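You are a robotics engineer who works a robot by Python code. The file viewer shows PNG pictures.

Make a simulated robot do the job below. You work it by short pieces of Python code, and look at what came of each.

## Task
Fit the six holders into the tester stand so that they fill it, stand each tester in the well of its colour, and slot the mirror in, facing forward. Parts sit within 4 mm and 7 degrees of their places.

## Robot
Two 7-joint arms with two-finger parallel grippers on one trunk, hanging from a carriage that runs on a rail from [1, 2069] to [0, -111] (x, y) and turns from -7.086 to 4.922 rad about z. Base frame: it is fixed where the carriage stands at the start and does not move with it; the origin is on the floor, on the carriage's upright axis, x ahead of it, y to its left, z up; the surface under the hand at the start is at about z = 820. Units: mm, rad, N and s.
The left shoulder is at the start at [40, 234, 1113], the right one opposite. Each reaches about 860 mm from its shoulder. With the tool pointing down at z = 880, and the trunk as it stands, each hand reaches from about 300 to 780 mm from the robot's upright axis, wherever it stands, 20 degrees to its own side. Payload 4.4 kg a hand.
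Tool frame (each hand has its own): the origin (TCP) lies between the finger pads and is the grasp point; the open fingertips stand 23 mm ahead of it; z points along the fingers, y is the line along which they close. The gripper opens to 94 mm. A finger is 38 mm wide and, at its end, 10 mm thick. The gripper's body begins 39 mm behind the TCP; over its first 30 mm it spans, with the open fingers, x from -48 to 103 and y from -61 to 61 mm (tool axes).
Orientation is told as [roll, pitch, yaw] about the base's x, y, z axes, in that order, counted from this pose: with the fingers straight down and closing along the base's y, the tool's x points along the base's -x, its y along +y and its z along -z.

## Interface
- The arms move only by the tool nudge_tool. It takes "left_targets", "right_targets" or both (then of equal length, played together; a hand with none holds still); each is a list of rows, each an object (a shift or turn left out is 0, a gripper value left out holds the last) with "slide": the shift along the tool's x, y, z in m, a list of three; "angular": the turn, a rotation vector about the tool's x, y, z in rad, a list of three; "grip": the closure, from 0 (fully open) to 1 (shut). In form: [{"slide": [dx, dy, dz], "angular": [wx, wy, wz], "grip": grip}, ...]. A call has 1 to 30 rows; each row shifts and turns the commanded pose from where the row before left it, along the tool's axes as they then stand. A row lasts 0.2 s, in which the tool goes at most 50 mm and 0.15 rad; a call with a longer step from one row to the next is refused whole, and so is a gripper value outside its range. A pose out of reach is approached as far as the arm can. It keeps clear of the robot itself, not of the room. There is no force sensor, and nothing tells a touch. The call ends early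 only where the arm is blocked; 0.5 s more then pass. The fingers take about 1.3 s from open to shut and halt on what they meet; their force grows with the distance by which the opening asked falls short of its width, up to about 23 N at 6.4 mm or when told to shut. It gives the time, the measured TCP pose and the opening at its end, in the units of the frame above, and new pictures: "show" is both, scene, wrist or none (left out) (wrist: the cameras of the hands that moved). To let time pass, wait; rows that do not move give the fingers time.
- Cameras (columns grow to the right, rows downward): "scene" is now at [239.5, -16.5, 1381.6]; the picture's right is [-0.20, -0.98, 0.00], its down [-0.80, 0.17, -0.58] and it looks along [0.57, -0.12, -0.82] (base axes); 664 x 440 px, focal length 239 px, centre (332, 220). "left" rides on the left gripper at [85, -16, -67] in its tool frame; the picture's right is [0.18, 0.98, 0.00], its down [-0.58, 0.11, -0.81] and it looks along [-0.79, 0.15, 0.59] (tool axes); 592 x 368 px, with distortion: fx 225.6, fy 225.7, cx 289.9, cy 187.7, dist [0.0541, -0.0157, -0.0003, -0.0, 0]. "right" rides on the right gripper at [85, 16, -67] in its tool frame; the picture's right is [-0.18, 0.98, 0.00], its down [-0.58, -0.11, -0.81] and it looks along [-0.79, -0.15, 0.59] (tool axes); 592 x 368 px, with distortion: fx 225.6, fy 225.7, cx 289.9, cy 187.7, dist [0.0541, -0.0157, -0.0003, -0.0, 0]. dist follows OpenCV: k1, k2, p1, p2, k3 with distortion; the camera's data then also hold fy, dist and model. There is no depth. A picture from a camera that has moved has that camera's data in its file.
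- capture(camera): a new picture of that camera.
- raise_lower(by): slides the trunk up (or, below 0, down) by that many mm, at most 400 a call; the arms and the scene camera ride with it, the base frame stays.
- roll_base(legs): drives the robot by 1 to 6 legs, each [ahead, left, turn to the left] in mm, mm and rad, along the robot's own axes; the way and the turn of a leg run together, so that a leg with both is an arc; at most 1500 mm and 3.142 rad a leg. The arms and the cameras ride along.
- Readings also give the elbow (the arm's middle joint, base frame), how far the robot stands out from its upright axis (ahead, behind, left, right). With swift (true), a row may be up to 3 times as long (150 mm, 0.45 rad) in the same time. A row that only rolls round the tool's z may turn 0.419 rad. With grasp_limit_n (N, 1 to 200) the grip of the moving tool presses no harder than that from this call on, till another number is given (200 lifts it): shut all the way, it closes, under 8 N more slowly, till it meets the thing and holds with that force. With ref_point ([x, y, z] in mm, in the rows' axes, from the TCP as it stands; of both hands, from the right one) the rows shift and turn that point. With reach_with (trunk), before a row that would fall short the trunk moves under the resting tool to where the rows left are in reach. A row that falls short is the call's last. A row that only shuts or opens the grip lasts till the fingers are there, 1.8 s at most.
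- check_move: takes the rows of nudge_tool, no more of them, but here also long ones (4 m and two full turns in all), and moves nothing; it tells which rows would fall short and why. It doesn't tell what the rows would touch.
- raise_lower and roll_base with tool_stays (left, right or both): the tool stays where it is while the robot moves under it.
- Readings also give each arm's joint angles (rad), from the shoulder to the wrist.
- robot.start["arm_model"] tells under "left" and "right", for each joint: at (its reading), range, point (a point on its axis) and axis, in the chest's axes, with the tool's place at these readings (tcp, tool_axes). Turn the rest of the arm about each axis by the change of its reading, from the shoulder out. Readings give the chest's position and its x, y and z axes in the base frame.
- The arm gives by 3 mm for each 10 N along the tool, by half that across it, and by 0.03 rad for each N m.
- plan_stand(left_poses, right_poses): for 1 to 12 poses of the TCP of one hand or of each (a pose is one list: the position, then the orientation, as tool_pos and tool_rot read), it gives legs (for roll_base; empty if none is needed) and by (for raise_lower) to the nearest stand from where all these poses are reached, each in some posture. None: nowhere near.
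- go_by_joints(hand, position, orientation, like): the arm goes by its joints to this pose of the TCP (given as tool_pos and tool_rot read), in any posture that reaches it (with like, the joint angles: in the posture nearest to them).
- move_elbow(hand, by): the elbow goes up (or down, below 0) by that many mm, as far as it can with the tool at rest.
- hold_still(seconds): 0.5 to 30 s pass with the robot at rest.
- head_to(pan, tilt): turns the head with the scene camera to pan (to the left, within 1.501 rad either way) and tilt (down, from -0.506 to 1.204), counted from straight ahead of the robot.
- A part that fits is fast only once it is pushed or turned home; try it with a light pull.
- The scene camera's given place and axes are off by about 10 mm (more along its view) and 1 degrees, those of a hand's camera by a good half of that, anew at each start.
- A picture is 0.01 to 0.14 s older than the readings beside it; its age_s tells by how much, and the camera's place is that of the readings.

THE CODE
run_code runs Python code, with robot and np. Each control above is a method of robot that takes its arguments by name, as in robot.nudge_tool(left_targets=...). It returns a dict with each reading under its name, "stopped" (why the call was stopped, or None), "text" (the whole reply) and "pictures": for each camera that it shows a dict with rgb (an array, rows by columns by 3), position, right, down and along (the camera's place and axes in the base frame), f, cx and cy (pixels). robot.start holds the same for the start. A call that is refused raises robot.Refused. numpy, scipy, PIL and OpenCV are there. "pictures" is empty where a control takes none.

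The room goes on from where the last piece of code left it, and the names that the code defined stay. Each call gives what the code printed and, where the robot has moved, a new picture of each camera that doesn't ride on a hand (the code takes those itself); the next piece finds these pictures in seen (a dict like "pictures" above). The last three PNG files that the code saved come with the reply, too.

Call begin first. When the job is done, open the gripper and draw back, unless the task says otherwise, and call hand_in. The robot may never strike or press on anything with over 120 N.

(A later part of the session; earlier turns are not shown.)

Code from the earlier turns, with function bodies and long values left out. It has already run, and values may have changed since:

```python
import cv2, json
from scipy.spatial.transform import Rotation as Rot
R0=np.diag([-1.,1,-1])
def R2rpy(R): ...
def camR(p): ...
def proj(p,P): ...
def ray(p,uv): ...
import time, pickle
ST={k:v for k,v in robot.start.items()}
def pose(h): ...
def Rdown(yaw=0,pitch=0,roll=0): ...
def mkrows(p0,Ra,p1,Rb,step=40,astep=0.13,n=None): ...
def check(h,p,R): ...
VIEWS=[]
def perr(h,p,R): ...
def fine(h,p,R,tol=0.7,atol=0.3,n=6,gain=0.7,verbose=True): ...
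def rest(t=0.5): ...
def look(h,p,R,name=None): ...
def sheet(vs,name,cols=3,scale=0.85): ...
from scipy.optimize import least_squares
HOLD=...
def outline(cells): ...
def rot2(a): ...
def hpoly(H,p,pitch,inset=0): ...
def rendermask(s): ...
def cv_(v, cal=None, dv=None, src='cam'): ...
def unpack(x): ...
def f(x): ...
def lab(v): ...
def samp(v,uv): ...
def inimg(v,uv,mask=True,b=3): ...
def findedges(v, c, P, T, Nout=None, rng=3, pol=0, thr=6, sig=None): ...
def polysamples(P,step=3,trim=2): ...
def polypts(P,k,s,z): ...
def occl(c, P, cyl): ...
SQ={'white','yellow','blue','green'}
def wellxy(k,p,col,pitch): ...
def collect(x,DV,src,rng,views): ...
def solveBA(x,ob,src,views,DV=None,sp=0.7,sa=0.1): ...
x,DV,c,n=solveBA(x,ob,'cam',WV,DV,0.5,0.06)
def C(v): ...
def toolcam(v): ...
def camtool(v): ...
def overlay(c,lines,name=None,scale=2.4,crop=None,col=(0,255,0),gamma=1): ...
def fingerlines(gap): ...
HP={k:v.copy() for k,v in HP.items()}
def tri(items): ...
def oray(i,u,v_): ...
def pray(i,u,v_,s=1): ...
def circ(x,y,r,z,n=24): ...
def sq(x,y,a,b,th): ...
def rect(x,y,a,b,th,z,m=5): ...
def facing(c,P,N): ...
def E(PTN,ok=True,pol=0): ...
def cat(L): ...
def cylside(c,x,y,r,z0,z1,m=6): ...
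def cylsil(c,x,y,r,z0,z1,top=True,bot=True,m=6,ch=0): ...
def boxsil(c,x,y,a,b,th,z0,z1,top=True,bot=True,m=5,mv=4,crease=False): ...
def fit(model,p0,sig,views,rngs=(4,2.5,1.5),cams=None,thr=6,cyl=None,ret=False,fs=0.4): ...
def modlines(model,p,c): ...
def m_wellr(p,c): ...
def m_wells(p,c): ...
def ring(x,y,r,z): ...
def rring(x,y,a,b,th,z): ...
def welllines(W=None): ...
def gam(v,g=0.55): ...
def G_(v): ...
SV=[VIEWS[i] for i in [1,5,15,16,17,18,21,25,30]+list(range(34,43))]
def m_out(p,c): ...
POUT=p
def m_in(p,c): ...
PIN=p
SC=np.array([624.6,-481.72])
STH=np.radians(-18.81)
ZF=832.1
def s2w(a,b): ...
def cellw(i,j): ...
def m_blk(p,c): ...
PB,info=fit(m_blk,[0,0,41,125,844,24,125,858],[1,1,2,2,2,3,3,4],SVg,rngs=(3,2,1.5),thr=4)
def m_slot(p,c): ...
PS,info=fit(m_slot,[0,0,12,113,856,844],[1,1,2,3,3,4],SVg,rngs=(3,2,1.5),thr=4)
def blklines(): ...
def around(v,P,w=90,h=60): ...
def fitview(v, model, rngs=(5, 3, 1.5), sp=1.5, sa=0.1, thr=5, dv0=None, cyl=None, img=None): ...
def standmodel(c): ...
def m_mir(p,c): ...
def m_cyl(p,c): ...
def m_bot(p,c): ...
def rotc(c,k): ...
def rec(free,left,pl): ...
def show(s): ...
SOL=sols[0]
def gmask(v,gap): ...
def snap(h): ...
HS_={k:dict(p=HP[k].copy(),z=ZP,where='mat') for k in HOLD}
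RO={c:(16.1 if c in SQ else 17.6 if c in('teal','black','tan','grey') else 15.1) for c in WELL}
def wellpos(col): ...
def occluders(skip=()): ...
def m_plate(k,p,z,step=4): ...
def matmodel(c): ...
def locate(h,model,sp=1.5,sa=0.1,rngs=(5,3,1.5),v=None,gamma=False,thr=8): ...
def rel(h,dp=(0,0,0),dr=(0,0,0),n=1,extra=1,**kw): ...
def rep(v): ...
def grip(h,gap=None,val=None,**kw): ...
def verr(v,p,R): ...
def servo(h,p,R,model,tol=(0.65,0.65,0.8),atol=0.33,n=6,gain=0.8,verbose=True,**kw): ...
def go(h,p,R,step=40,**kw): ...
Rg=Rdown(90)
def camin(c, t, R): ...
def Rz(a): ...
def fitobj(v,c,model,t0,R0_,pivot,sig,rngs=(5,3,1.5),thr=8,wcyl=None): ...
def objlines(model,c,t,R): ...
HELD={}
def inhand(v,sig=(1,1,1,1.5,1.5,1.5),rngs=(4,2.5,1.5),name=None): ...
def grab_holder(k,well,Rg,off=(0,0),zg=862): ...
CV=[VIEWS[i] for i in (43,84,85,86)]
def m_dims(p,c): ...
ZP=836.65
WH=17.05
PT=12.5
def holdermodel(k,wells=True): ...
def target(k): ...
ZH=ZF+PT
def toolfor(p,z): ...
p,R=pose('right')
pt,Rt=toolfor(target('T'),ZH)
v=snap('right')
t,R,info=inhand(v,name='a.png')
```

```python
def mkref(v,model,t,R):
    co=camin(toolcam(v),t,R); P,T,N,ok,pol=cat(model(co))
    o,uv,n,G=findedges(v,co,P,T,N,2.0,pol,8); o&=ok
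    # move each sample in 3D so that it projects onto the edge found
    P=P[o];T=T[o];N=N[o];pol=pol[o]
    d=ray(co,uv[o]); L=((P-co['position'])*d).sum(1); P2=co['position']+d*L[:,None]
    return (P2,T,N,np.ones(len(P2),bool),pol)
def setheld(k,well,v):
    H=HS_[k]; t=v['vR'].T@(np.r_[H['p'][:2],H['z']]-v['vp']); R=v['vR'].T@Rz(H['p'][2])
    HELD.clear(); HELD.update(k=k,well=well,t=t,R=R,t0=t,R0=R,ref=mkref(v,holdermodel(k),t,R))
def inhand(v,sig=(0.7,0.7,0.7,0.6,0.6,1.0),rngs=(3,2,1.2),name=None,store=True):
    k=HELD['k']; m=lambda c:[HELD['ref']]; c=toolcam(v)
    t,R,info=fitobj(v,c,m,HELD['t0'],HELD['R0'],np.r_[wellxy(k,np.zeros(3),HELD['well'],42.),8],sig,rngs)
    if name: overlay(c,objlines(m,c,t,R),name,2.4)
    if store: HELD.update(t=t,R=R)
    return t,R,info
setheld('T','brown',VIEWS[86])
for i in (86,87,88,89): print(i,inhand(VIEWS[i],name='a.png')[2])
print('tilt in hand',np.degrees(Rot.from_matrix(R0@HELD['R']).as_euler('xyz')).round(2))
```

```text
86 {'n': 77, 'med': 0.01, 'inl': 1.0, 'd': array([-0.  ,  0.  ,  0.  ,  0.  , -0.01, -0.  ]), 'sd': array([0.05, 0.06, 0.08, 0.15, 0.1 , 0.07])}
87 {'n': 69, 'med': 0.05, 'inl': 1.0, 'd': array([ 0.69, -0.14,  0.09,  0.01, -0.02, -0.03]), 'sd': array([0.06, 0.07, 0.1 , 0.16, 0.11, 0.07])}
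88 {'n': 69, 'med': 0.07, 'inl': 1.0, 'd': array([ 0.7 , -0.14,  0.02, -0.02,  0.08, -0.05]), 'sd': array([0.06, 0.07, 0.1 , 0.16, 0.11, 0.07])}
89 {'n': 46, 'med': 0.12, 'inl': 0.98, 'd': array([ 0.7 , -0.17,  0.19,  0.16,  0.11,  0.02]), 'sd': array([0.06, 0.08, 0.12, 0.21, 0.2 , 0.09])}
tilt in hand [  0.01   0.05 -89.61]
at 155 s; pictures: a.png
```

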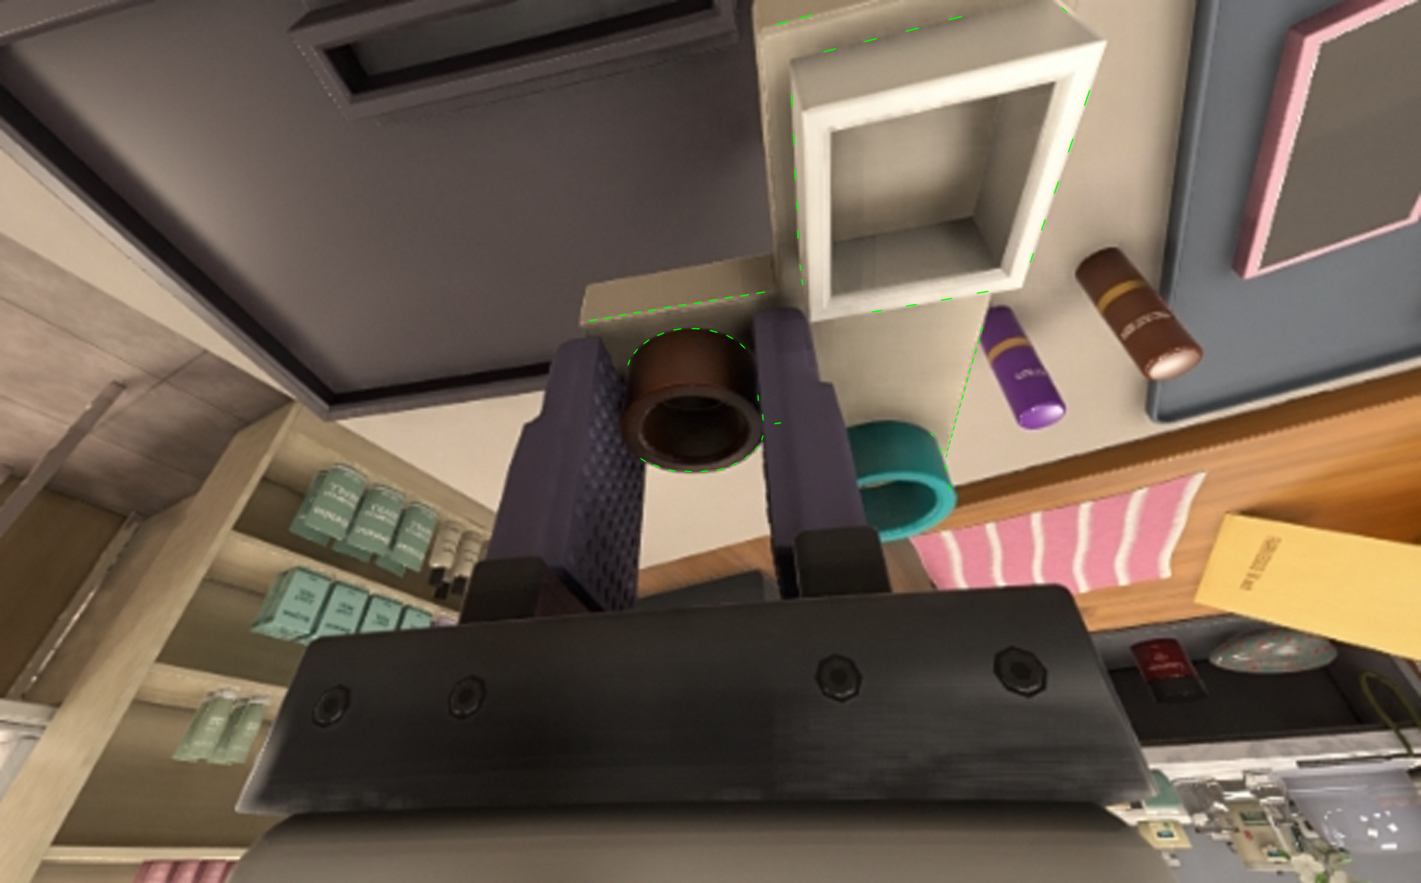

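```python
def heldmask(v):
    m=v['mask'].astype(np.uint8)
    if HELD.get('k') in HOLD and HS_[HELD['k']]['where']=='hand':
        c=camin(toolcam(v),HELD['t'],HELD['R']); k=HELD['k']; m2=np.zeros_like(m)
        def box(x,y,w,z0,z1):
            P=np.array([[x+a,y+b,z] for a in np.linspace(-w,w,5) for b in np.linspace(-w,w,5) for z in(z0,z1)]); uv=proj(c,P); uv=uv[np.isfinite(uv).all(1)]
            if len(uv)>2: cv2.fillConvexPoly(m2,cv2.convexHull(uv.round().astype(np.int32)),1)
        for i,j in HOLD[k]['cells']: box(i*42,j*42,21,-PT,0)
        for col,(i,j) in HOLD[k]['wells'].items(): box(i*42,j*42,RO[col],0,WH)
        m|=cv2.dilate(m2,np.ones((7,7),np.uint8))
    return m>0
def prismocc(c,P,x,y,a,b,th,z0,z1):
    Rm=rot2(th); o=np.c_[(P[:,:2]-[x,y])@Rm,P[:,2]]; e=np.r_[(c['position'][:2]-[x,y])@Rm,c['position'][2]]; d=e-o
    lo=np.array([-a/2,-b/2,z0]);hi=np.array([a/2,b/2,z1]); d=np.where(np.abs(d)<1e-9,1e-9,d)
    t1=(lo-o)/d;t2=(hi-o)/d; tn_=np.minimum(t1,t2).max(1); tx=np.maximum(t1,t2).min(1)
    return (tx>np.maximum(tn_,0))&(tn_<1)
MIR=dict(where='mat')
def standmodel2(c):
    bx,by=s2w(-63,42); L=[]
    boxes=[]
    for k,H in HS_.items():
        if H['where']=='stand':
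            for cc in HOLD[k]['cells']: boxes.append((*(rot2(H['p'][2])@(np.array(cc)*42.)+H['p'][:2]),44,44,H['p'][2],ZF-1,H['z']+0.3))
    def occ(P,bs):
        o=np.zeros(len(P),bool)
        for b in bs: o|=prismocc(c,P,*b)
        return o
    blk=[(bx,by,44,128,STH,ZF-1,847.5),(bx,by,25,126,STH,846,864)]
    mir=[(bx,by,14,114,STH,846,908)] if MIR['where']=='stand' else []
    for P,T,N,ok,pol in m_out(POUT,c): L.append((P,T,N,ok&~occ(P,blk[1:]+mir),pol))
    for P,T,N,ok,pol in m_in(PIN,c): L.append((P,T,N,ok&~occ(P,blk+boxes+mir),pol))
    for P,T,N,ok,pol in m_blk(PB,c)+m_slot(PS,c): L.append((P,T,N,ok&~occ(P,boxes+mir),pol))
    return L
def m_out(p,c):
    x,y,th,A,B,zt,z0=p; return boxsil(c,x,y,A,B,np.radians(th),z0,zt,m=40,mv=3)
def m_in(p,c):
    x,y,th,a,b,zc,zf=p; t=rect(x,y,a,b,np.radians(th),zc,36); bb=rect(x,y,a,b,np.radians(th),zf,36); f=facing(c,t[0],t[2])<-0.2
    return [E(t,f,-1),E(bb,f,1)]
def slocate(h='right',model=None,name=None,sp=1.0,sa=0.08,v=None,**kw):
    v=v or snap(h); model=model or standmodel2
    g=G_(v); g['mask']=heldmask(v)
    v=locate(h,model,sp,sa,v=v,gamma=True,thr=5,**kw)
    if name:
        w=dict(C(v)); im=g['rgb'].copy(); im[g['mask']]=im[g['mask']]*0.9+[20,0,0]; w['rgb']=im
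        overlay(w,modlines(lambda p,c:model(c),None,w),name,2.4)
    return v
def status(v,verbose=True):
    k=HELD['k']; t,R,info=inhand(v); Rw=v['vR']@R; tw=v['vp']+v['vR']@t; tg=target(k)
    cen=np.r_[np.mean(HOLD[k]['cells'],0)*42,0]
    e=np.r_[rot2(STH).T@((Rw@cen+tw)[:2]-(rot2(tg[2])@cen[:2]+tg[:2])),(Rw@cen+tw)[2]-ZH]
    a=np.degrees(Rz(STH).T@Rot.from_matrix(Rw@Rz(tg[2]).T).as_rotvec())
    v['e'],v['a']=e,a
    if verbose: print(v['id'],'holder off (a,b,z)',e.round(2),'rot',a.round(2),'| hand d',info.get('d'),info['inl'],'| dv',DV[v['id']].round(2),v['info'])
    return e,a
def align(goal,n=6,tol=0.55,name='a.png',gain=0.8):
    for i in range(n+1):
        v=slocate(name=name); e,a=status(v); d=e-goal
        if v['info'].get('inl',0)<0.6: print('poor fit'); break
        if (np.abs(d[:2]).max()<tol and abs(d[2])<1.2 and np.abs(a).max()<0.33) or i==n: break
        da=-a*gain*(np.abs(a)>0.3); dd=-d*gain*(np.abs(d)>0.3)
        rel('right',Rz(STH)@dd,Rz(STH)@da,n=max(1,int(np.linalg.norm(d)/8)+1),extra=2)
    return v
pt,Rt=toolfor(target('T'),ZH)
go('right',pt+[0,0,45],Rt,step=15)
v=slocate(name='a.png'); status(v)
```

```text
right at [ 631.3 -394.3  914. ] err [-0.8  0.2 -1.2] [ 0.07 -0.46 -0.11] gap 30.6
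90 holder off (a,b,z) [-0.09  0.85 43.37] rot [-0.21 -0.11 -0.35] | hand d [ 0.76 -0.2   0.08 -0.15 -0.16 -0.1 ] 1.0 | dv [-0.05  1.26 -1.01 -0.18  0.04 -0.07] {'n': 168, 'med': 0.17, 'inl': 0.93, 'sd': array([0.13, 0.18, 0.23])}
at 157 s; pictures: scene, a.png
```

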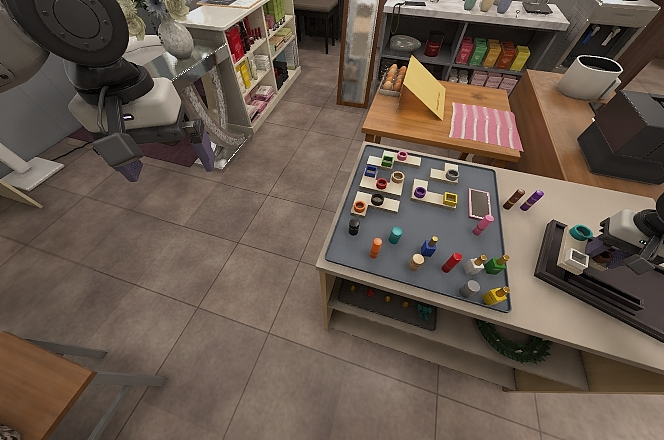

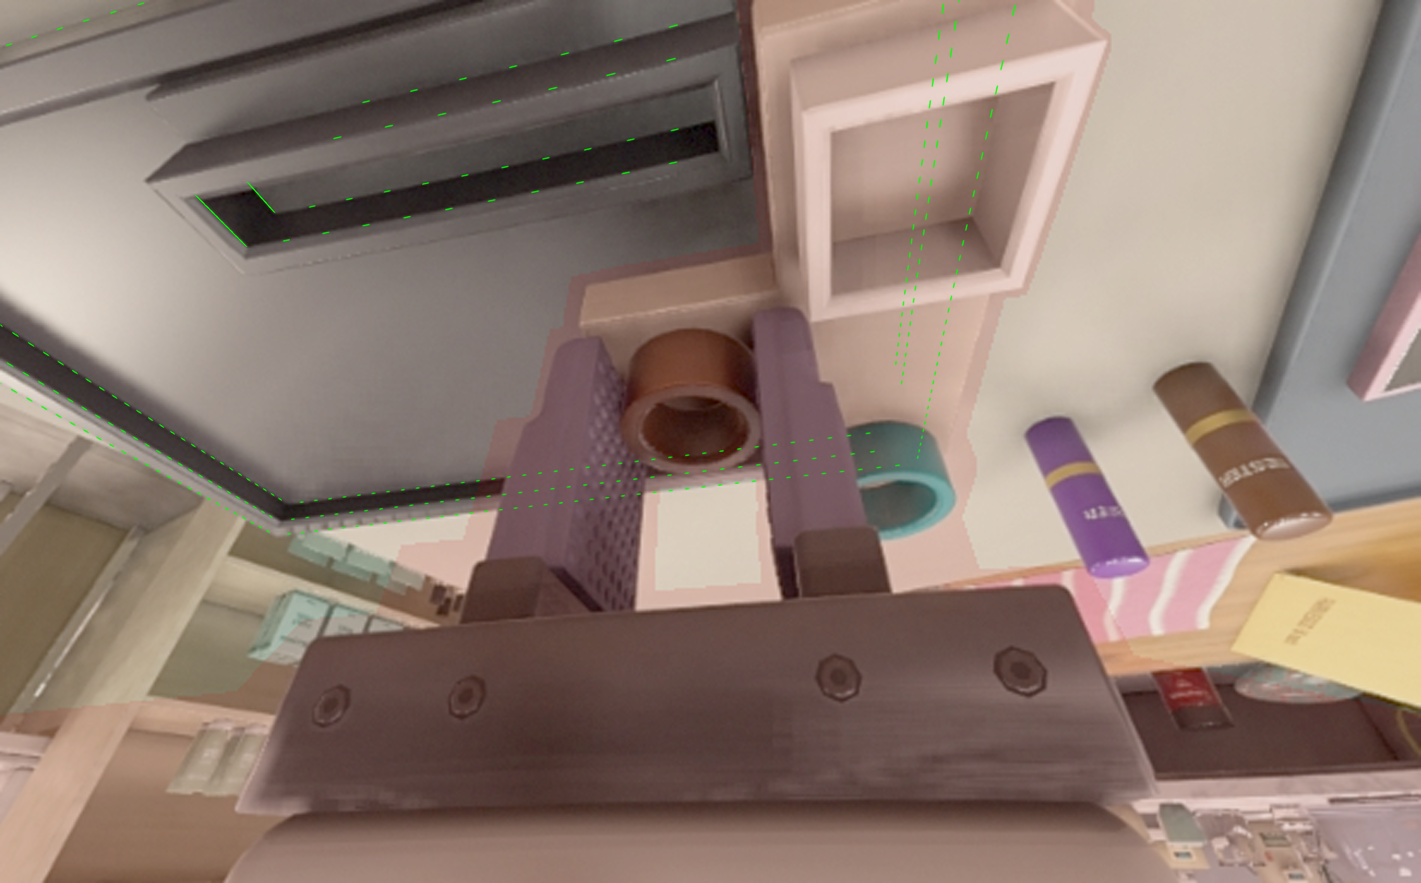

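```python
v=align(np.array([1.2,1.0,34]),tol=0.8)
rel('right',[0,0,-16],n=4,extra=2)
v=align(np.array([1.2,0.8,17.5]))
```

```text
91 holder off (a,b,z) [-0.1   0.86 43.37] rot [-0.21 -0.11 -0.35] | hand d [ 0.76 -0.2   0.08 -0.15 -0.15 -0.09] 1.0 | dv [-0.04  1.28 -1.01 -0.19  0.05 -0.07] {'n': 167, 'med': 0.17, 'inl': 0.94, 'sd': array([0.13, 0.19, 0.24])}
92 holder off (a,b,z) [ 1.31 -0.45 36.46] rot [-0.22 -0.2  -0.41] | hand d [ 0.75 -0.22  0.19 -0.03 -0.22 -0.1 ] 0.96 | dv [ 0.    0.84 -0.77 -0.24  0.08 -0.06] {'n': 160, 'med': 0.15, 'inl': 0.92, 'sd': array([0.13, 0.22, 0.27])}
93 holder off (a,b,z) [ 0.55  2.05 34.12] rot [-0.3  -0.16  0.17] | hand d [ 0.74 -0.22  0.19 -0.06 -0.26 -0.11] 0.96 | dv [-0.29  0.65 -0.45 -0.23  0.07 -0.18] {'n': 161, 'med': 0.18, 'inl': 0.94, 'sd': array([0.13, 0.23, 0.26])}
94 holder off (a,b,z) [ 1.32  0.73 33.74] rot [-0.23 -0.16  0.12] | hand d [ 0.74 -0.21  0.17 -0.05 -0.22 -0.1 ] 0.96 | dv [ 0.01  1.39 -0.63 -0.2   0.1  -0.15] {'n': 159, 'med': 0.14, 'inl': 0.94, 'sd': array([0.13, 0.23, 0.27])}
95 holder off (a,b,z) [ 1.45  1.57 16.81] rot [-0.18 -0.41  0.18] | hand d [ 0.69 -0.17  0.29  0.11 -0.17 -0.05] 1.0 | dv [ 1.12  0.34 -1.04 -0.19  0.06 -0.12] {'n': 156, 'med': 0.22, 'inl': 0.93, 'sd': array([0.12, 0.25, 0.24])}
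96 holder off (a,b,z) [ 1.18  0.16 17.62] rot [-0.43 -0.11  0.14] | hand d [ 0.73 -0.22  0.36  0.27 -0.09 -0.08] 0.98 | dv [-0.13  1.98 -1.19 -0.17  0.02 -0.13] {'n': 156, 'med': 0.14, 'inl': 0.96, 'sd': array([0.12, 0.25, 0.23])}
97 holder off (a,b,z) [ 1.09  2.04 17.42] rot [-0.18  0.34  0.13] | hand d [ 0.71 -0.2   0.32  0.15 -0.16 -0.07] 1.0 | dv [-0.04  0.57 -0.29 -0.12  0.01 -0.15] {'n': 155, 'med': 0.17, 'inl': 0.94, 'sd': array([0.12, 0.26, 0.24])}
98 holder off (a,b,z) [ 2.33 -0.06 17.9 ] rot [ 0.21 -0.24  0.12] | hand d [ 0.75 -0.23  0.31  0.3  -0.02 -0.12] 1.0 | dv [ 0.55  1.27  0.82 -0.11 -0.03 -0.15] {'n': 149, 'med': 0.2, 'inl': 0.95, 'sd': array([0.12, 0.24, 0.23])}
99 holder off (a,b,z) [ 1.29  1.15 17.05] rot [ 0.04 -0.12  0.22] | hand d [ 0.69 -0.18  0.29  0.14 -0.18 -0.06] 1.0 | dv [-0.22  0.92 -1.58 -0.15 -0.02 -0.14] {'n': 152, 'med': 0.19, 'inl': 0.97, 'sd': array([0.11, 0.22, 0.2 ])}
at 163 s; pictures: scene, a.png
```

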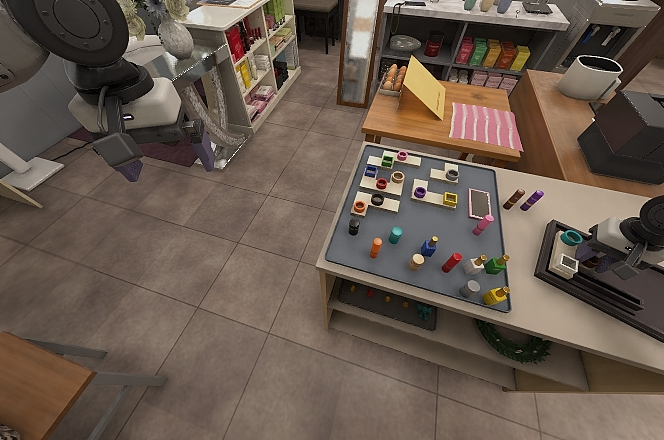

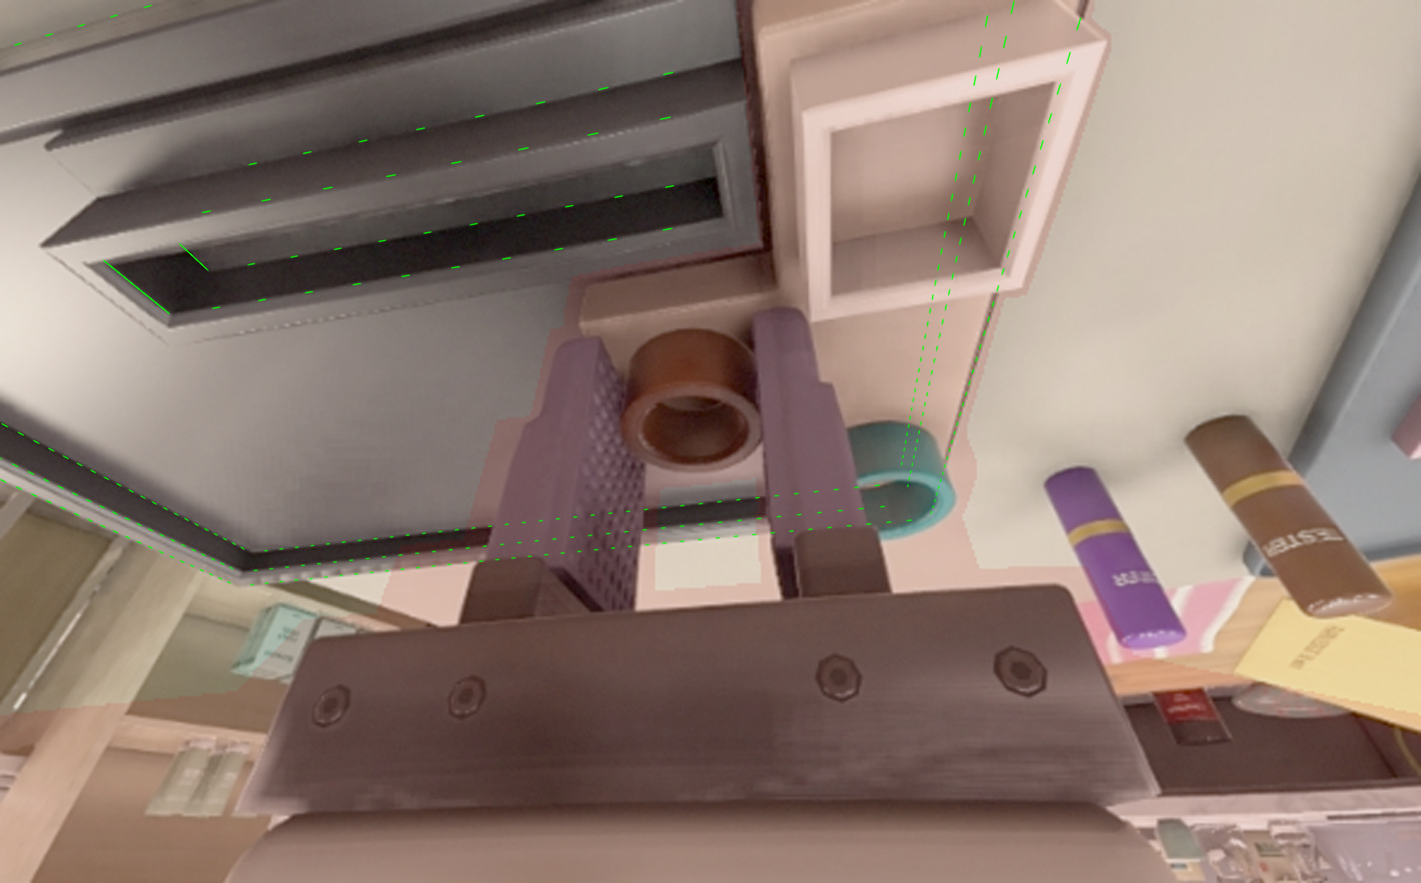

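```python
def step(d,n=2,name='a.png',dr=(0,0,0)):
    rel('right',Rz(STH)@np.array(d,float),dr,n=n,extra=2); v=slocate(name=name); status(v); return v
v=step([0,0,-4]); v=step([0,-0.5,-3]); v=step([-0.3,-0.3,-3])
```

```text
100 holder off (a,b,z) [ 1.31  1.47 12.99] rot [ 0.11 -0.13  0.23] | hand d [ 0.7  -0.18  0.33  0.15 -0.12 -0.01] 1.0 | dv [ 0.63  1.61 -0.34 -0.2  -0.04 -0.11] {'n': 152, 'med': 0.19, 'inl': 0.95, 'sd': array([0.12, 0.24, 0.21])}
101 holder off (a,b,z) [ 0.94 -0.46 10.05] rot [ 0.06 -0.26  0.22] | hand d [ 0.68 -0.18  0.31  0.22 -0.17  0.  ] 1.0 | dv [ 0.17  1.05 -0.82 -0.17 -0.06 -0.11] {'n': 160, 'med': 0.2, 'inl': 0.96, 'sd': array([0.11, 0.11, 0.09])}
102 holder off (a,b,z) [ 0.39 -0.54  6.91] rot [ 0.05 -0.14  0.23] | hand d [ 0.68 -0.21  0.33  0.11 -0.15 -0.02] 1.0 | dv [-1.02  0.83 -0.55 -0.17 -0.14 -0.1 ] {'n': 169, 'med': 0.18, 'inl': 0.95, 'sd': array([0.1 , 0.1 , 0.08])}
at 166 s; pictures: scene, a.png
```

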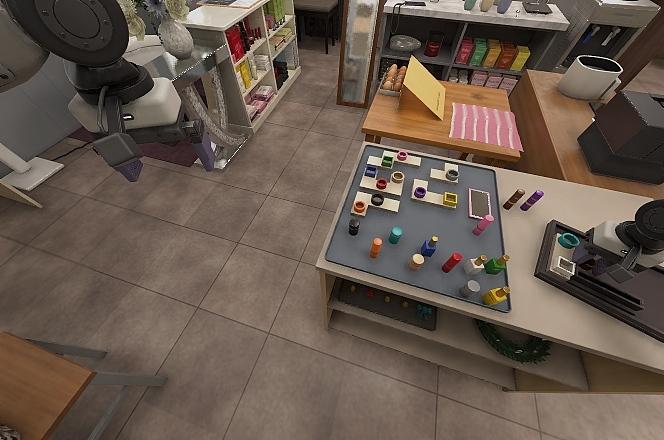

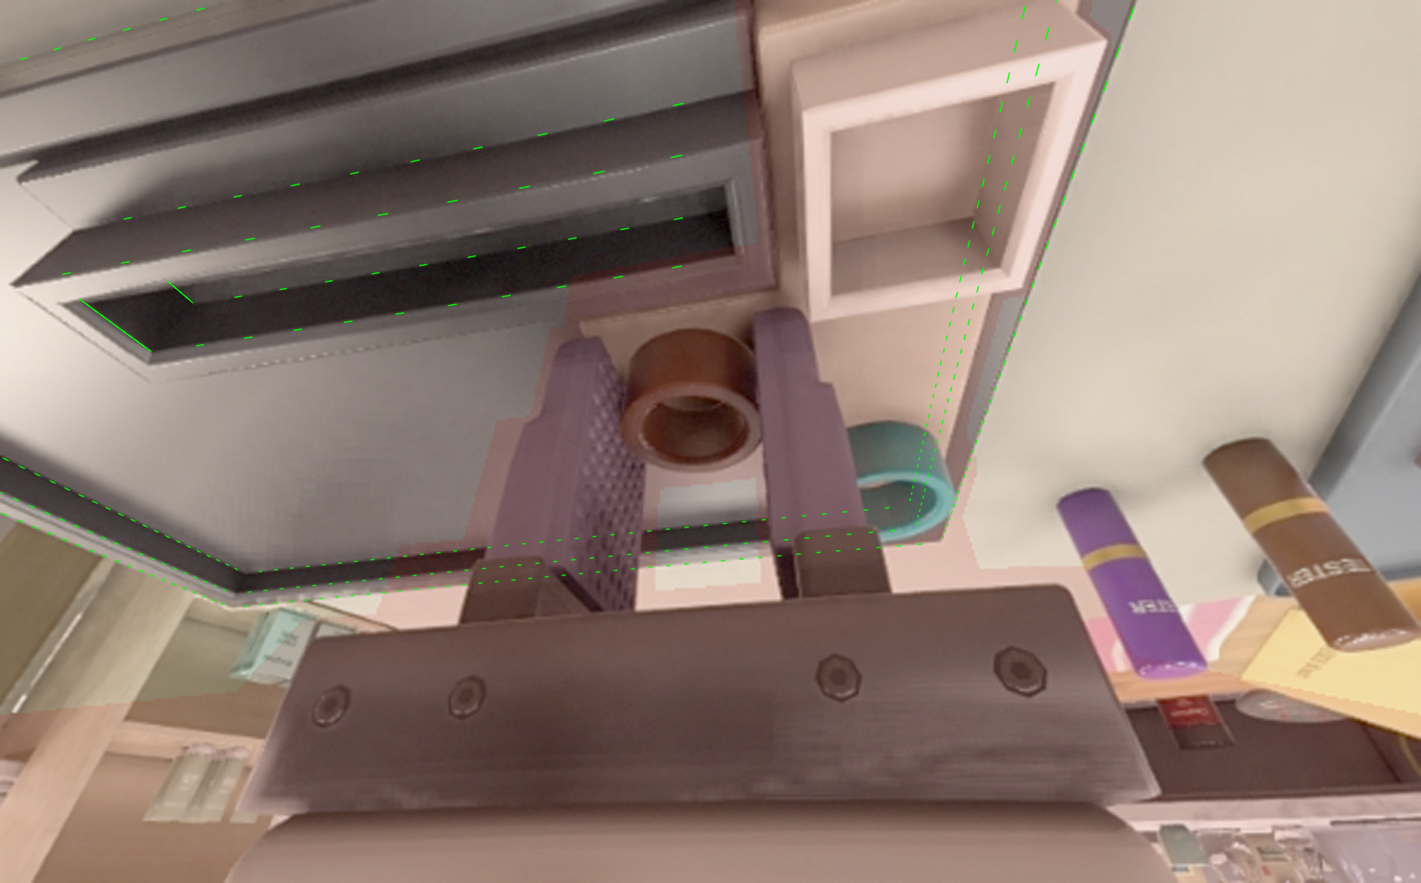

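```python
v=step([-0.3,0.6,-4]); v=step([-0.2,0.2,-2.5])
```

```text
103 holder off (a,b,z) [ 0.07 -0.15  3.59] rot [ 0.1  -0.18  0.27] | hand d [ 0.68 -0.19  0.36  0.11 -0.14 -0.  ] 1.0 | dv [ 0.12 -0.43 -0.4  -0.22 -0.12 -0.16] {'n': 169, 'med': 0.18, 'inl': 0.96, 'sd': array([0.1 , 0.09, 0.07])}
104 holder off (a,b,z) [0.43 0.23 0.72] rot [ 0.02 -0.26  0.21] | hand d [ 0.62 -0.19  0.35  0.18 -0.21  0.  ] 1.0 | dv [-0.85  0.38 -1.81 -0.13 -0.09 -0.08] {'n': 164, 'med': 0.15, 'inl': 0.96, 'sd': array([0.1 , 0.09, 0.07])}
at 168 s; pictures: scene, a.png
```

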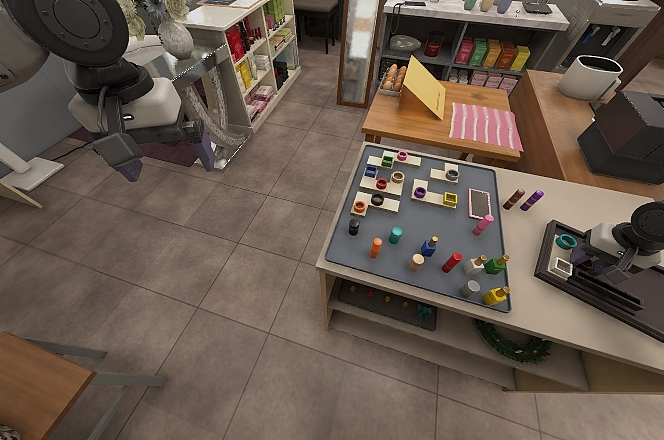

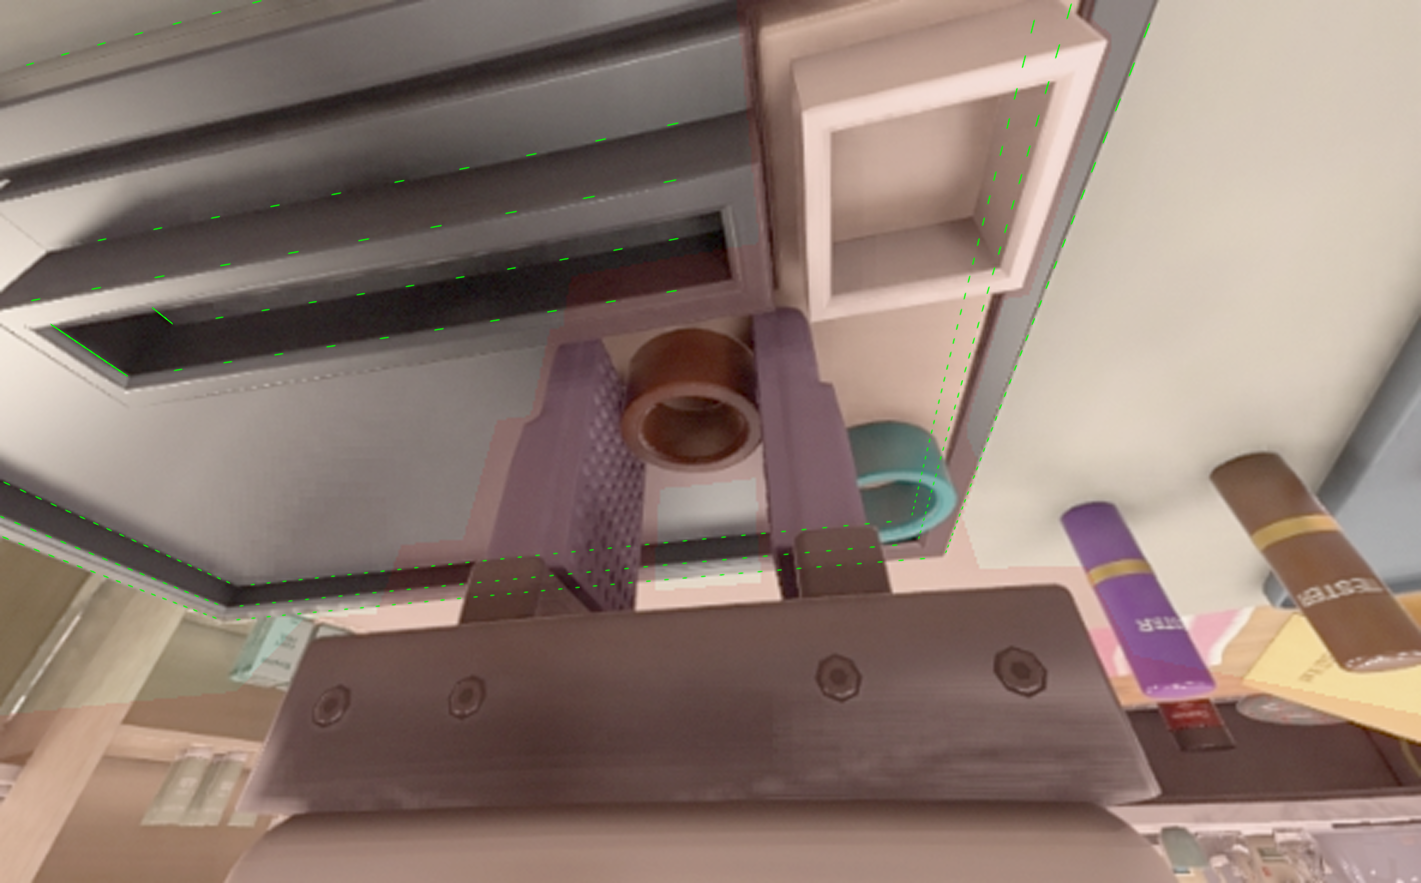

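```python
v=step([-0.7,0,-0.8])
def measure_placed(v,k,verbose=True,sig=(1,1,1,0.3,0.3,0.7)):
    H=HS_[k]; cen=np.r_[np.mean(HOLD[k]['cells'],0)*42,0]; tg=target(k)
    t,R,info=fitobj(v,C(v),holdermodel(k),np.r_[H['p'][:2],H['z']],Rz(H['p'][2]),cen,sig,(3,2,1.5),wcyl=occluders(skip=(k,)))
    e=np.r_[rot2(STH).T@((R@cen+t)[:2]-(rot2(tg[2])@cen[:2]+tg[:2])),(R@cen+t)[2]-ZH]
    a=np.degrees(Rz(STH).T@Rot.from_matrix(R@Rz(tg[2]).T).as_rotvec())
    if verbose: print(' ',k,'in stand: off',e.round(2),'rot',a.round(2),{q:info.get(q) for q in('n','med','inl')})
    return np.r_[t[:2],np.arctan2(R[1,0],R[0,0])],e,a,info
def release_holder(v,opening=9):
    k=HELD['k']; Rw=v['vR']@HELD['R']; tw=v['vp']+v['vR']@HELD['t']
    print('open',grip('right',2*RO[HELD['well']]+opening))
    HS_[k].update(p=np.r_[tw[:2],np.arctan2(Rw[1,0],Rw[0,0])],z=ZH,where='stand'); HELD.clear()
    rel('right',[0,0,25],n=5,extra=0); rel('right',[0,0,35],n=2,extra=3)
    v=slocate(name='a.png'); rep(v)
    for q in HS_:
        if HS_[q]['where']=='stand': measure_placed(v,q)
    return v
v=release_holder(v)
```

```text
105 holder off (a,b,z) [0.27 0.34 0.33] rot [-0.01 -0.3   0.23] | hand d [ 0.61 -0.16  0.33  0.2  -0.22 -0.01] 1.0 | dv [-0.83  0.43 -1.9  -0.13 -0.1  -0.08] {'n': 167, 'med': 0.16, 'inl': 0.96, 'sd': array([0.1 , 0.09, 0.07])}
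open 39.4
106 vis [ 630.96 -394.22  929.04] [  0.22  -0.14 -18.9 ] read-vis [ 0.  -0.1 -0.4] dv [ 0.01  0.35 -0.76 -0.21 -0.02 -0.12] {'n': 208, 'med': 0.17, 'inl': 0.95, 'sd': array([0.13, 0.13, 0.13])}
  T in stand: off [ 0.66  0.36 -0.15] rot [-0.52 -0.01  0.14] {'n': 91, 'med': 0.15, 'inl': 0.93}
at 172 s; pictures: scene, a.png
```

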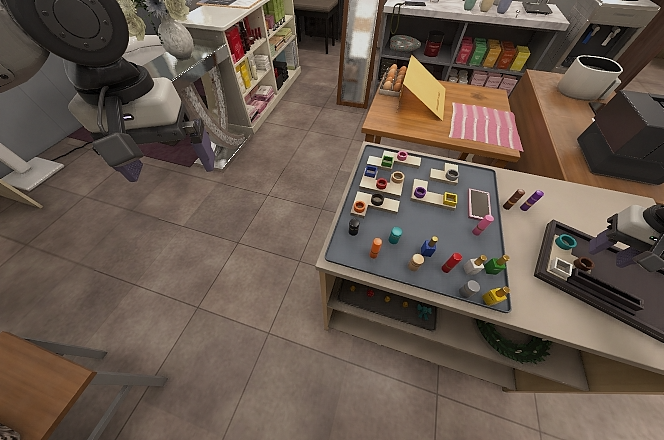

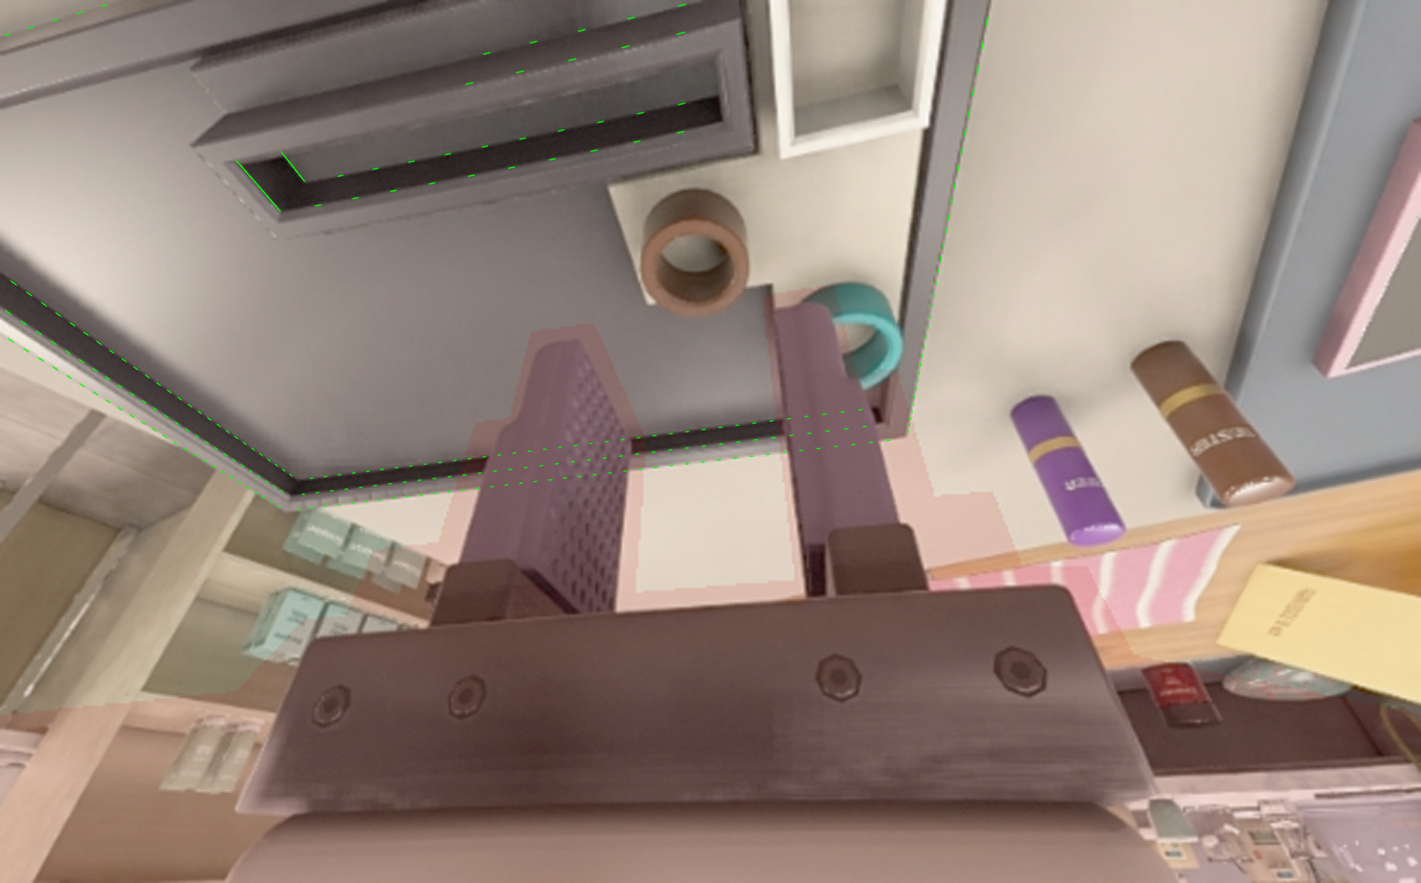

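```python
n0=len(VIEWS)
go('right',[610,-430,960],Rdown(-12,15)); snap('right')
go('right',[620,-400,960],Rdown(-60,12)); snap('right')
def jointfit(model,p0,sig,views,imgs,sp=0.6,sa=0.07,rngs=(3,2,1.5),thr=5,cyls=None):
    p0=np.array(p0,float); sig=np.array(sig,float); q=np.zeros(len(p0)); sv=np.array([sp]*3+[sa]*3)
    D=[DV.get(v['id'],np.zeros(6))/sv for v in views]; m=len(q)
    for rng in rngs:
        OB=[]
        for v,g,d,cyl in zip(views,imgs,D,cyls or [None]*len(views)):
            c=cv_(v,None,d*sv); P,T,N,ok,pol=cat(model(p0+q*sig,c,v)); o,uv,n,G=findedges(g,c,P,T,N,rng,pol,thr); o&=ok
            if cyl: o&=~occl(c,P,cyl)
            OB.append((o,uv[o],n[o]))
        for it in range(3):
            n_=m+6*len(views); A=np.eye(n_); b=-np.r_[q,np.concatenate(D)]; allE=[]
            for i,(v,d,(o,uv,n)) in enumerate(zip(views,D,OB)):
                if o.sum()<3: continue
                c=cv_(v,None,d*sv); P=cat(model(p0+q*sig,c,v))[0][o]
                r=lambda c,P: np.nan_to_num(((proj(c,P)-uv)*n).sum(1)); e=r(c,P); allE.append(e)
                J=[(r(c,cat(model(p0+(q+np.eye(m)[j]*1e-2)*sig,c,v))[0][o])-e)/1e-2 for j in range(m)]+[(r(cv_(v,None,(d+np.eye(6)[j]*1e-2)*sv),P)-e)/1e-2 for j in range(6)]
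                J=np.array(J).T; w=1/(0.4**2+e**2)*0.5; idx=np.r_[np.arange(m),m+6*i+np.arange(6)]
                A[np.ix_(idx,idx)]+=J.T@(J*w[:,None]); b[idx]-=J.T@(w*e)
            s=np.linalg.solve(A,b); q=q+s[:m]; D=[d+s[m+6*i:m+6*i+6] for i,d in enumerate(D)]
    e=np.concatenate(allE); sd=np.sqrt(np.diag(np.linalg.inv(A)))[:m]*sig
    return p0+q*sig,{v['id']:d*sv for v,d in zip(views,D)},dict(n=len(e),med=np.median(np.abs(e)).round(3),inl=(np.abs(e)<.7).mean().round(3),sd=sd.round(2))
def setstand(p):
    global SC,STH,POUT,PIN,PB,PS,ZF
    x,y,th,A,B,zt,z0,a,b,zc,zf,ba,bb,bz,ca,cb,cz,sa_,sb,szt,szb=p
    SC=np.array([x,y]);STH=np.radians(th);ZF=zf
    POUT=np.array([x,y,th,A,B,zt,z0]);PIN=np.array([x,y,th,a,b,zc,zf]);PB=np.array([0,0,ba,bb,bz,ca,cb,cz]);PS=np.array([0,0,sa_,sb,szt,szb])
def m_standall(p,c,v):
    setstand(p); w=HS_['T']['where']
    if v['id']<106: HS_['T']['where']='mat'
    L=standmodel2(c); HS_['T']['where']=w; return L
PST0=np.r_[SC,np.degrees(STH),POUT[3:],PIN[3:],PB[2:],PS[2:]]
vs=[v for v in SV if v['id'] not in(21,41)]+[VIEWS[i] for i in(90,95,104,106,n0,n0+1)]
t0=time.time()
PST,dvs,info=jointfit(m_standall,PST0,[1,1,.3]+[1]*18,vs,[G_(v) for v in vs],cyls=[occluders() if v['id']>=106 else None for v in vs]); setstand(PST)
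print(PST,'\n',PST-PST0,info,time.time()-t0)
for i in dvs: print(i,dvs[i].round(2))
```

```text
right at [ 607.9 -427.7  961.7] err [-2.1  2.3  1.7] [ 0.32 -0.35 -0.13] gap 39.4
right at [ 622.4 -400.   961.3] err [2.4 0.  1.3] [-0.46 -0.4   0.05] gap 39.4
[ 624.865 -481.565  -18.795  188.21   314.322  843.692  820.498  168.739  294.527  841.723  831.826   40.092  124.352  846.511   22.428  122.749  863.106
   11.917  111.671  862.165  847.756] 
 [ 0.265  0.155  0.015  0.552 -0.163 -0.046  0.439  0.925  0.331 -0.265 -0.362 -0.681 -1.021 -0.25  -0.398 -0.339  0.197 -1.056 -0.372  0.561  0.561] {'n': 5005, 'med': np.float64(0.098), 'inl': np.float64(0.99), 'sd': array([0.15, 0.16, 0.02, 0.14, 0.19, 0.18, 0.22, 0.17, 0.19, 0.18, 0.18, 0.33, 0.25, 0.2 , 0.16, 0.33, 0.21, 0.15, 0.15, 0.19, 0.21])} 42.78173208236694
1 [-0.6   0.75  0.11  0.06 -0.01  0.02]
5 [ 0.31 -0.51 -0.05  0.01  0.01 -0.01]
15 [ 0.41  0.46  0.29  0.03 -0.05  0.01]
16 [ 0.68 -0.36 -0.06  0.02 -0.02  0.03]
17 [-0.35  0.1  -0.11  0.02  0.02 -0.03]
18 [ 0.05  0.1   0.24  0.01 -0.    0.03]
25 [-0.04  0.33 -0.02  0.01 -0.02  0.01]
30 [-0.12 -0.78  0.81 -0.09 -0.02 -0.03]
34 [ 0.07 -0.61 -0.11 -0.01  0.02 -0.02]
35 [-0.26 -0.17  0.25 -0.01 -0.    0.01]
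36 [ 0.14  0.16  0.17  0.04 -0.   -0.01]
37 [-0.51 -0.4   0.74 -0.    0.02 -0.03]
38 [ 0.49 -0.46 -0.   -0.01 -0.03 -0.04]
39 [ 0.79  0.16 -0.47  0.05 -0.1   0.02]
40 [ 0.77  0.44  0.56  0.05 -0.08  0.04]
42 [ 0.3   0.03  0.32  0.    0.01 -0.03]
90 [-0.46  0.55 -0.41  0.   -0.01  0.02]
95 [ 0.76 -0.58 -0.73 -0.05  0.02  0.01]
104 [-1.11 -0.16 -1.14  0.03 -0.02  0.03]
106 [-0.28 -0.27 -0.18 -0.05 -0.04 -0.02]
107 [-0.42  0.79 -0.42  0.02 -0.01 -0.04]
108 [-0.71  0.37 -0.11 -0.03  0.04 -0.05]
at 176 s; pictures: scene
```

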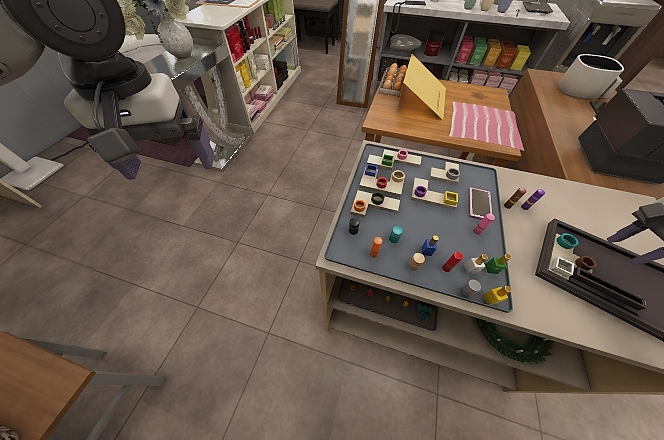

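```python
DV.update(dvs); ZH=ZF+PT; HS_['T']['z']=ZH
ps=[measure_placed(VIEWS[i],'T',sig=(1,1,0.5,0.1,0.1,0.7))[0] for i in(106,107,108)]; HS_['T']['p']=np.mean(ps,0)
def hover_holder(well,yaw,off=(0,0),opening=11):
    xy,z,k=wellpos(well); xy=xy+off; Rg=Rdown(yaw)
    p,R=pose('right')
    if p[2]<955: go('right',[p[0],p[1],965],R)
    go('right',[*xy,960],Rg)
    print(grip('right',2*RO[well]+opening))
    go('right',[*xy,895],Rg,step=20)
    v=servo('right',[*xy,895],Rg,matmodel,tol=(1,1,1.5),n=3)
    overlay(C(v),modlines(lambda p,c:matmodel(c),None,C(v)),'a.png',2.4); print(ST['right_joint angles'],ST['robot x, y, heading'])
    return Rg
Rg=hover_holder('yellow',0)
```

```text
T in stand: off [ 0.38 -0.    0.53] rot [-0.08  0.    0.33] {'n': 89, 'med': 0.15, 'inl': 0.94}
  T in stand: off [0.44 0.13 0.27] rot [-0.04  0.04  0.23] {'n': 100, 'med': 0.15, 'inl': 0.96}
  T in stand: off [ 0.4  -0.13  0.85] rot [0.02 0.03 0.32] {'n': 123, 'med': 0.11, 'inl': 0.95}
right at [750.8 -94.2 958.5] err [ 1.2 -0.1 -1.5] [-0.    0.17  0.11] gap 39.4
43.2
right at [746.7 -94.3 895.6] err [-2.9 -0.2  0.6] [-0.    0.11  0.11] gap 43.2
servo 1 at [749.4 -94.2 894.9] err [-0.27 -0.11 -0.14] [0.1  0.19 0.11] {'n': 153, 'med': 0.16, 'inl': 1.0, 'sd': array([0.1 , 0.22, 0.18])}
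[1.639, 0.927, -1.859, 1.236, 1.689, -1.363, 0.81] [-1.8, 0.9, 0.519]
at 182 s; pictures: scene, a.png
```

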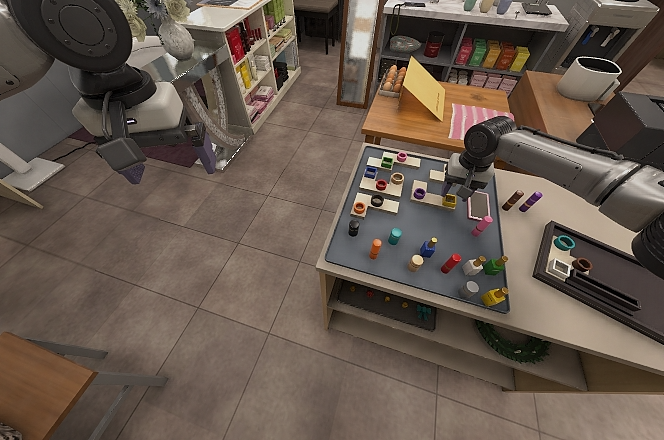

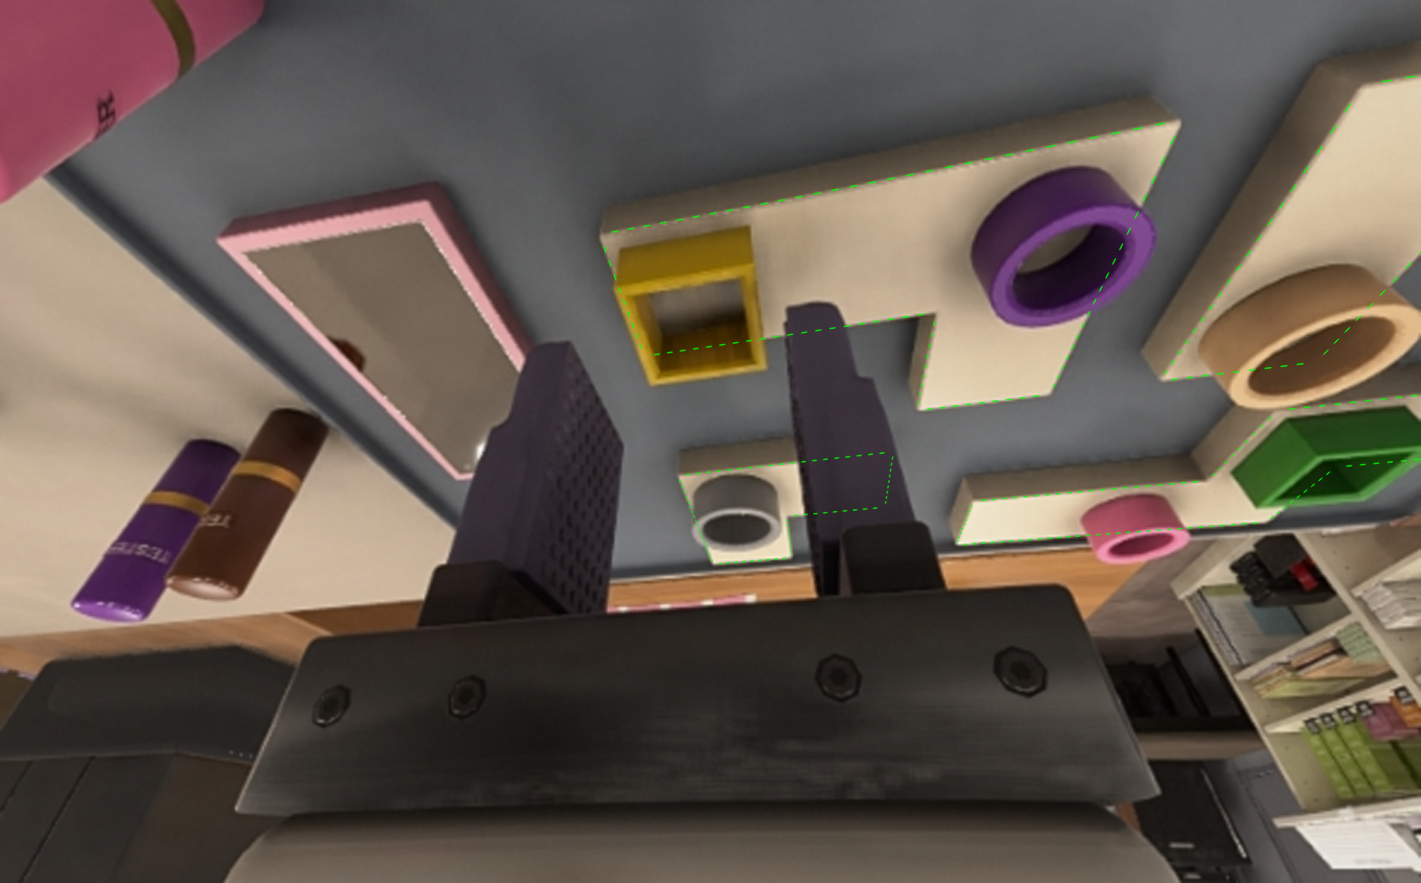

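```python
def grab_holder(k,well,Rg,off=(0,0),zg=862):
    xy,z,_=wellpos(well); xy=xy+off
    rel('right',[0,0,zg+0.5-VIEWS[-1]['vp'][2]],n=4,extra=2)
    v=servo('right',[*xy,zg],Rg,matmodel,tol=(0.8,0.8,0.9),atol=0.4,n=4)
    setheld(k,well,v)
    g=grip('right',val=1.0); print('gap',g)
    v=snap('right'); print('gripped',inhand(v)[2]); HS_[k]['where']='hand'
    rel('right',[0,0,30],n=6,extra=3)
    v=snap('right'); print('lifted',inhand(v,name='a.png')[2],'gap',ST['right_finger_gap'])
    print('tilt in hand',np.degrees(Rot.from_matrix(R0@HELD['R']).as_euler('xyz')).round(2))
grab_holder('L2','yellow',Rg)
```

```text
servo 1 at [750.3 -93.8 861.4] err [ 0.66  0.29 -0.63] [0.06 0.19 0.13] {'n': 106, 'med': 0.21, 'inl': 0.97, 'sd': array([0.1 , 0.25, 0.2 ])}
gap 32.3
gripped {'n': 107, 'med': 0.07, 'inl': 1.0, 'd': array([ 0.27, -0.2 , -0.1 , -0.11,  0.45, -0.09]), 'sd': array([0.13, 0.11, 0.16, 0.09, 0.09, 0.09])}
lifted {'n': 106, 'med': 0.09, 'inl': 0.96, 'd': array([ 0.34, -0.14, -0.18, -0.11,  0.37, -0.06]), 'sd': array([0.14, 0.11, 0.17, 0.1 , 0.09, 0.09])} gap 32.3
tilt in hand [-0.17  0.17 -0.12]
at 188 s; pictures: scene, a.png
```

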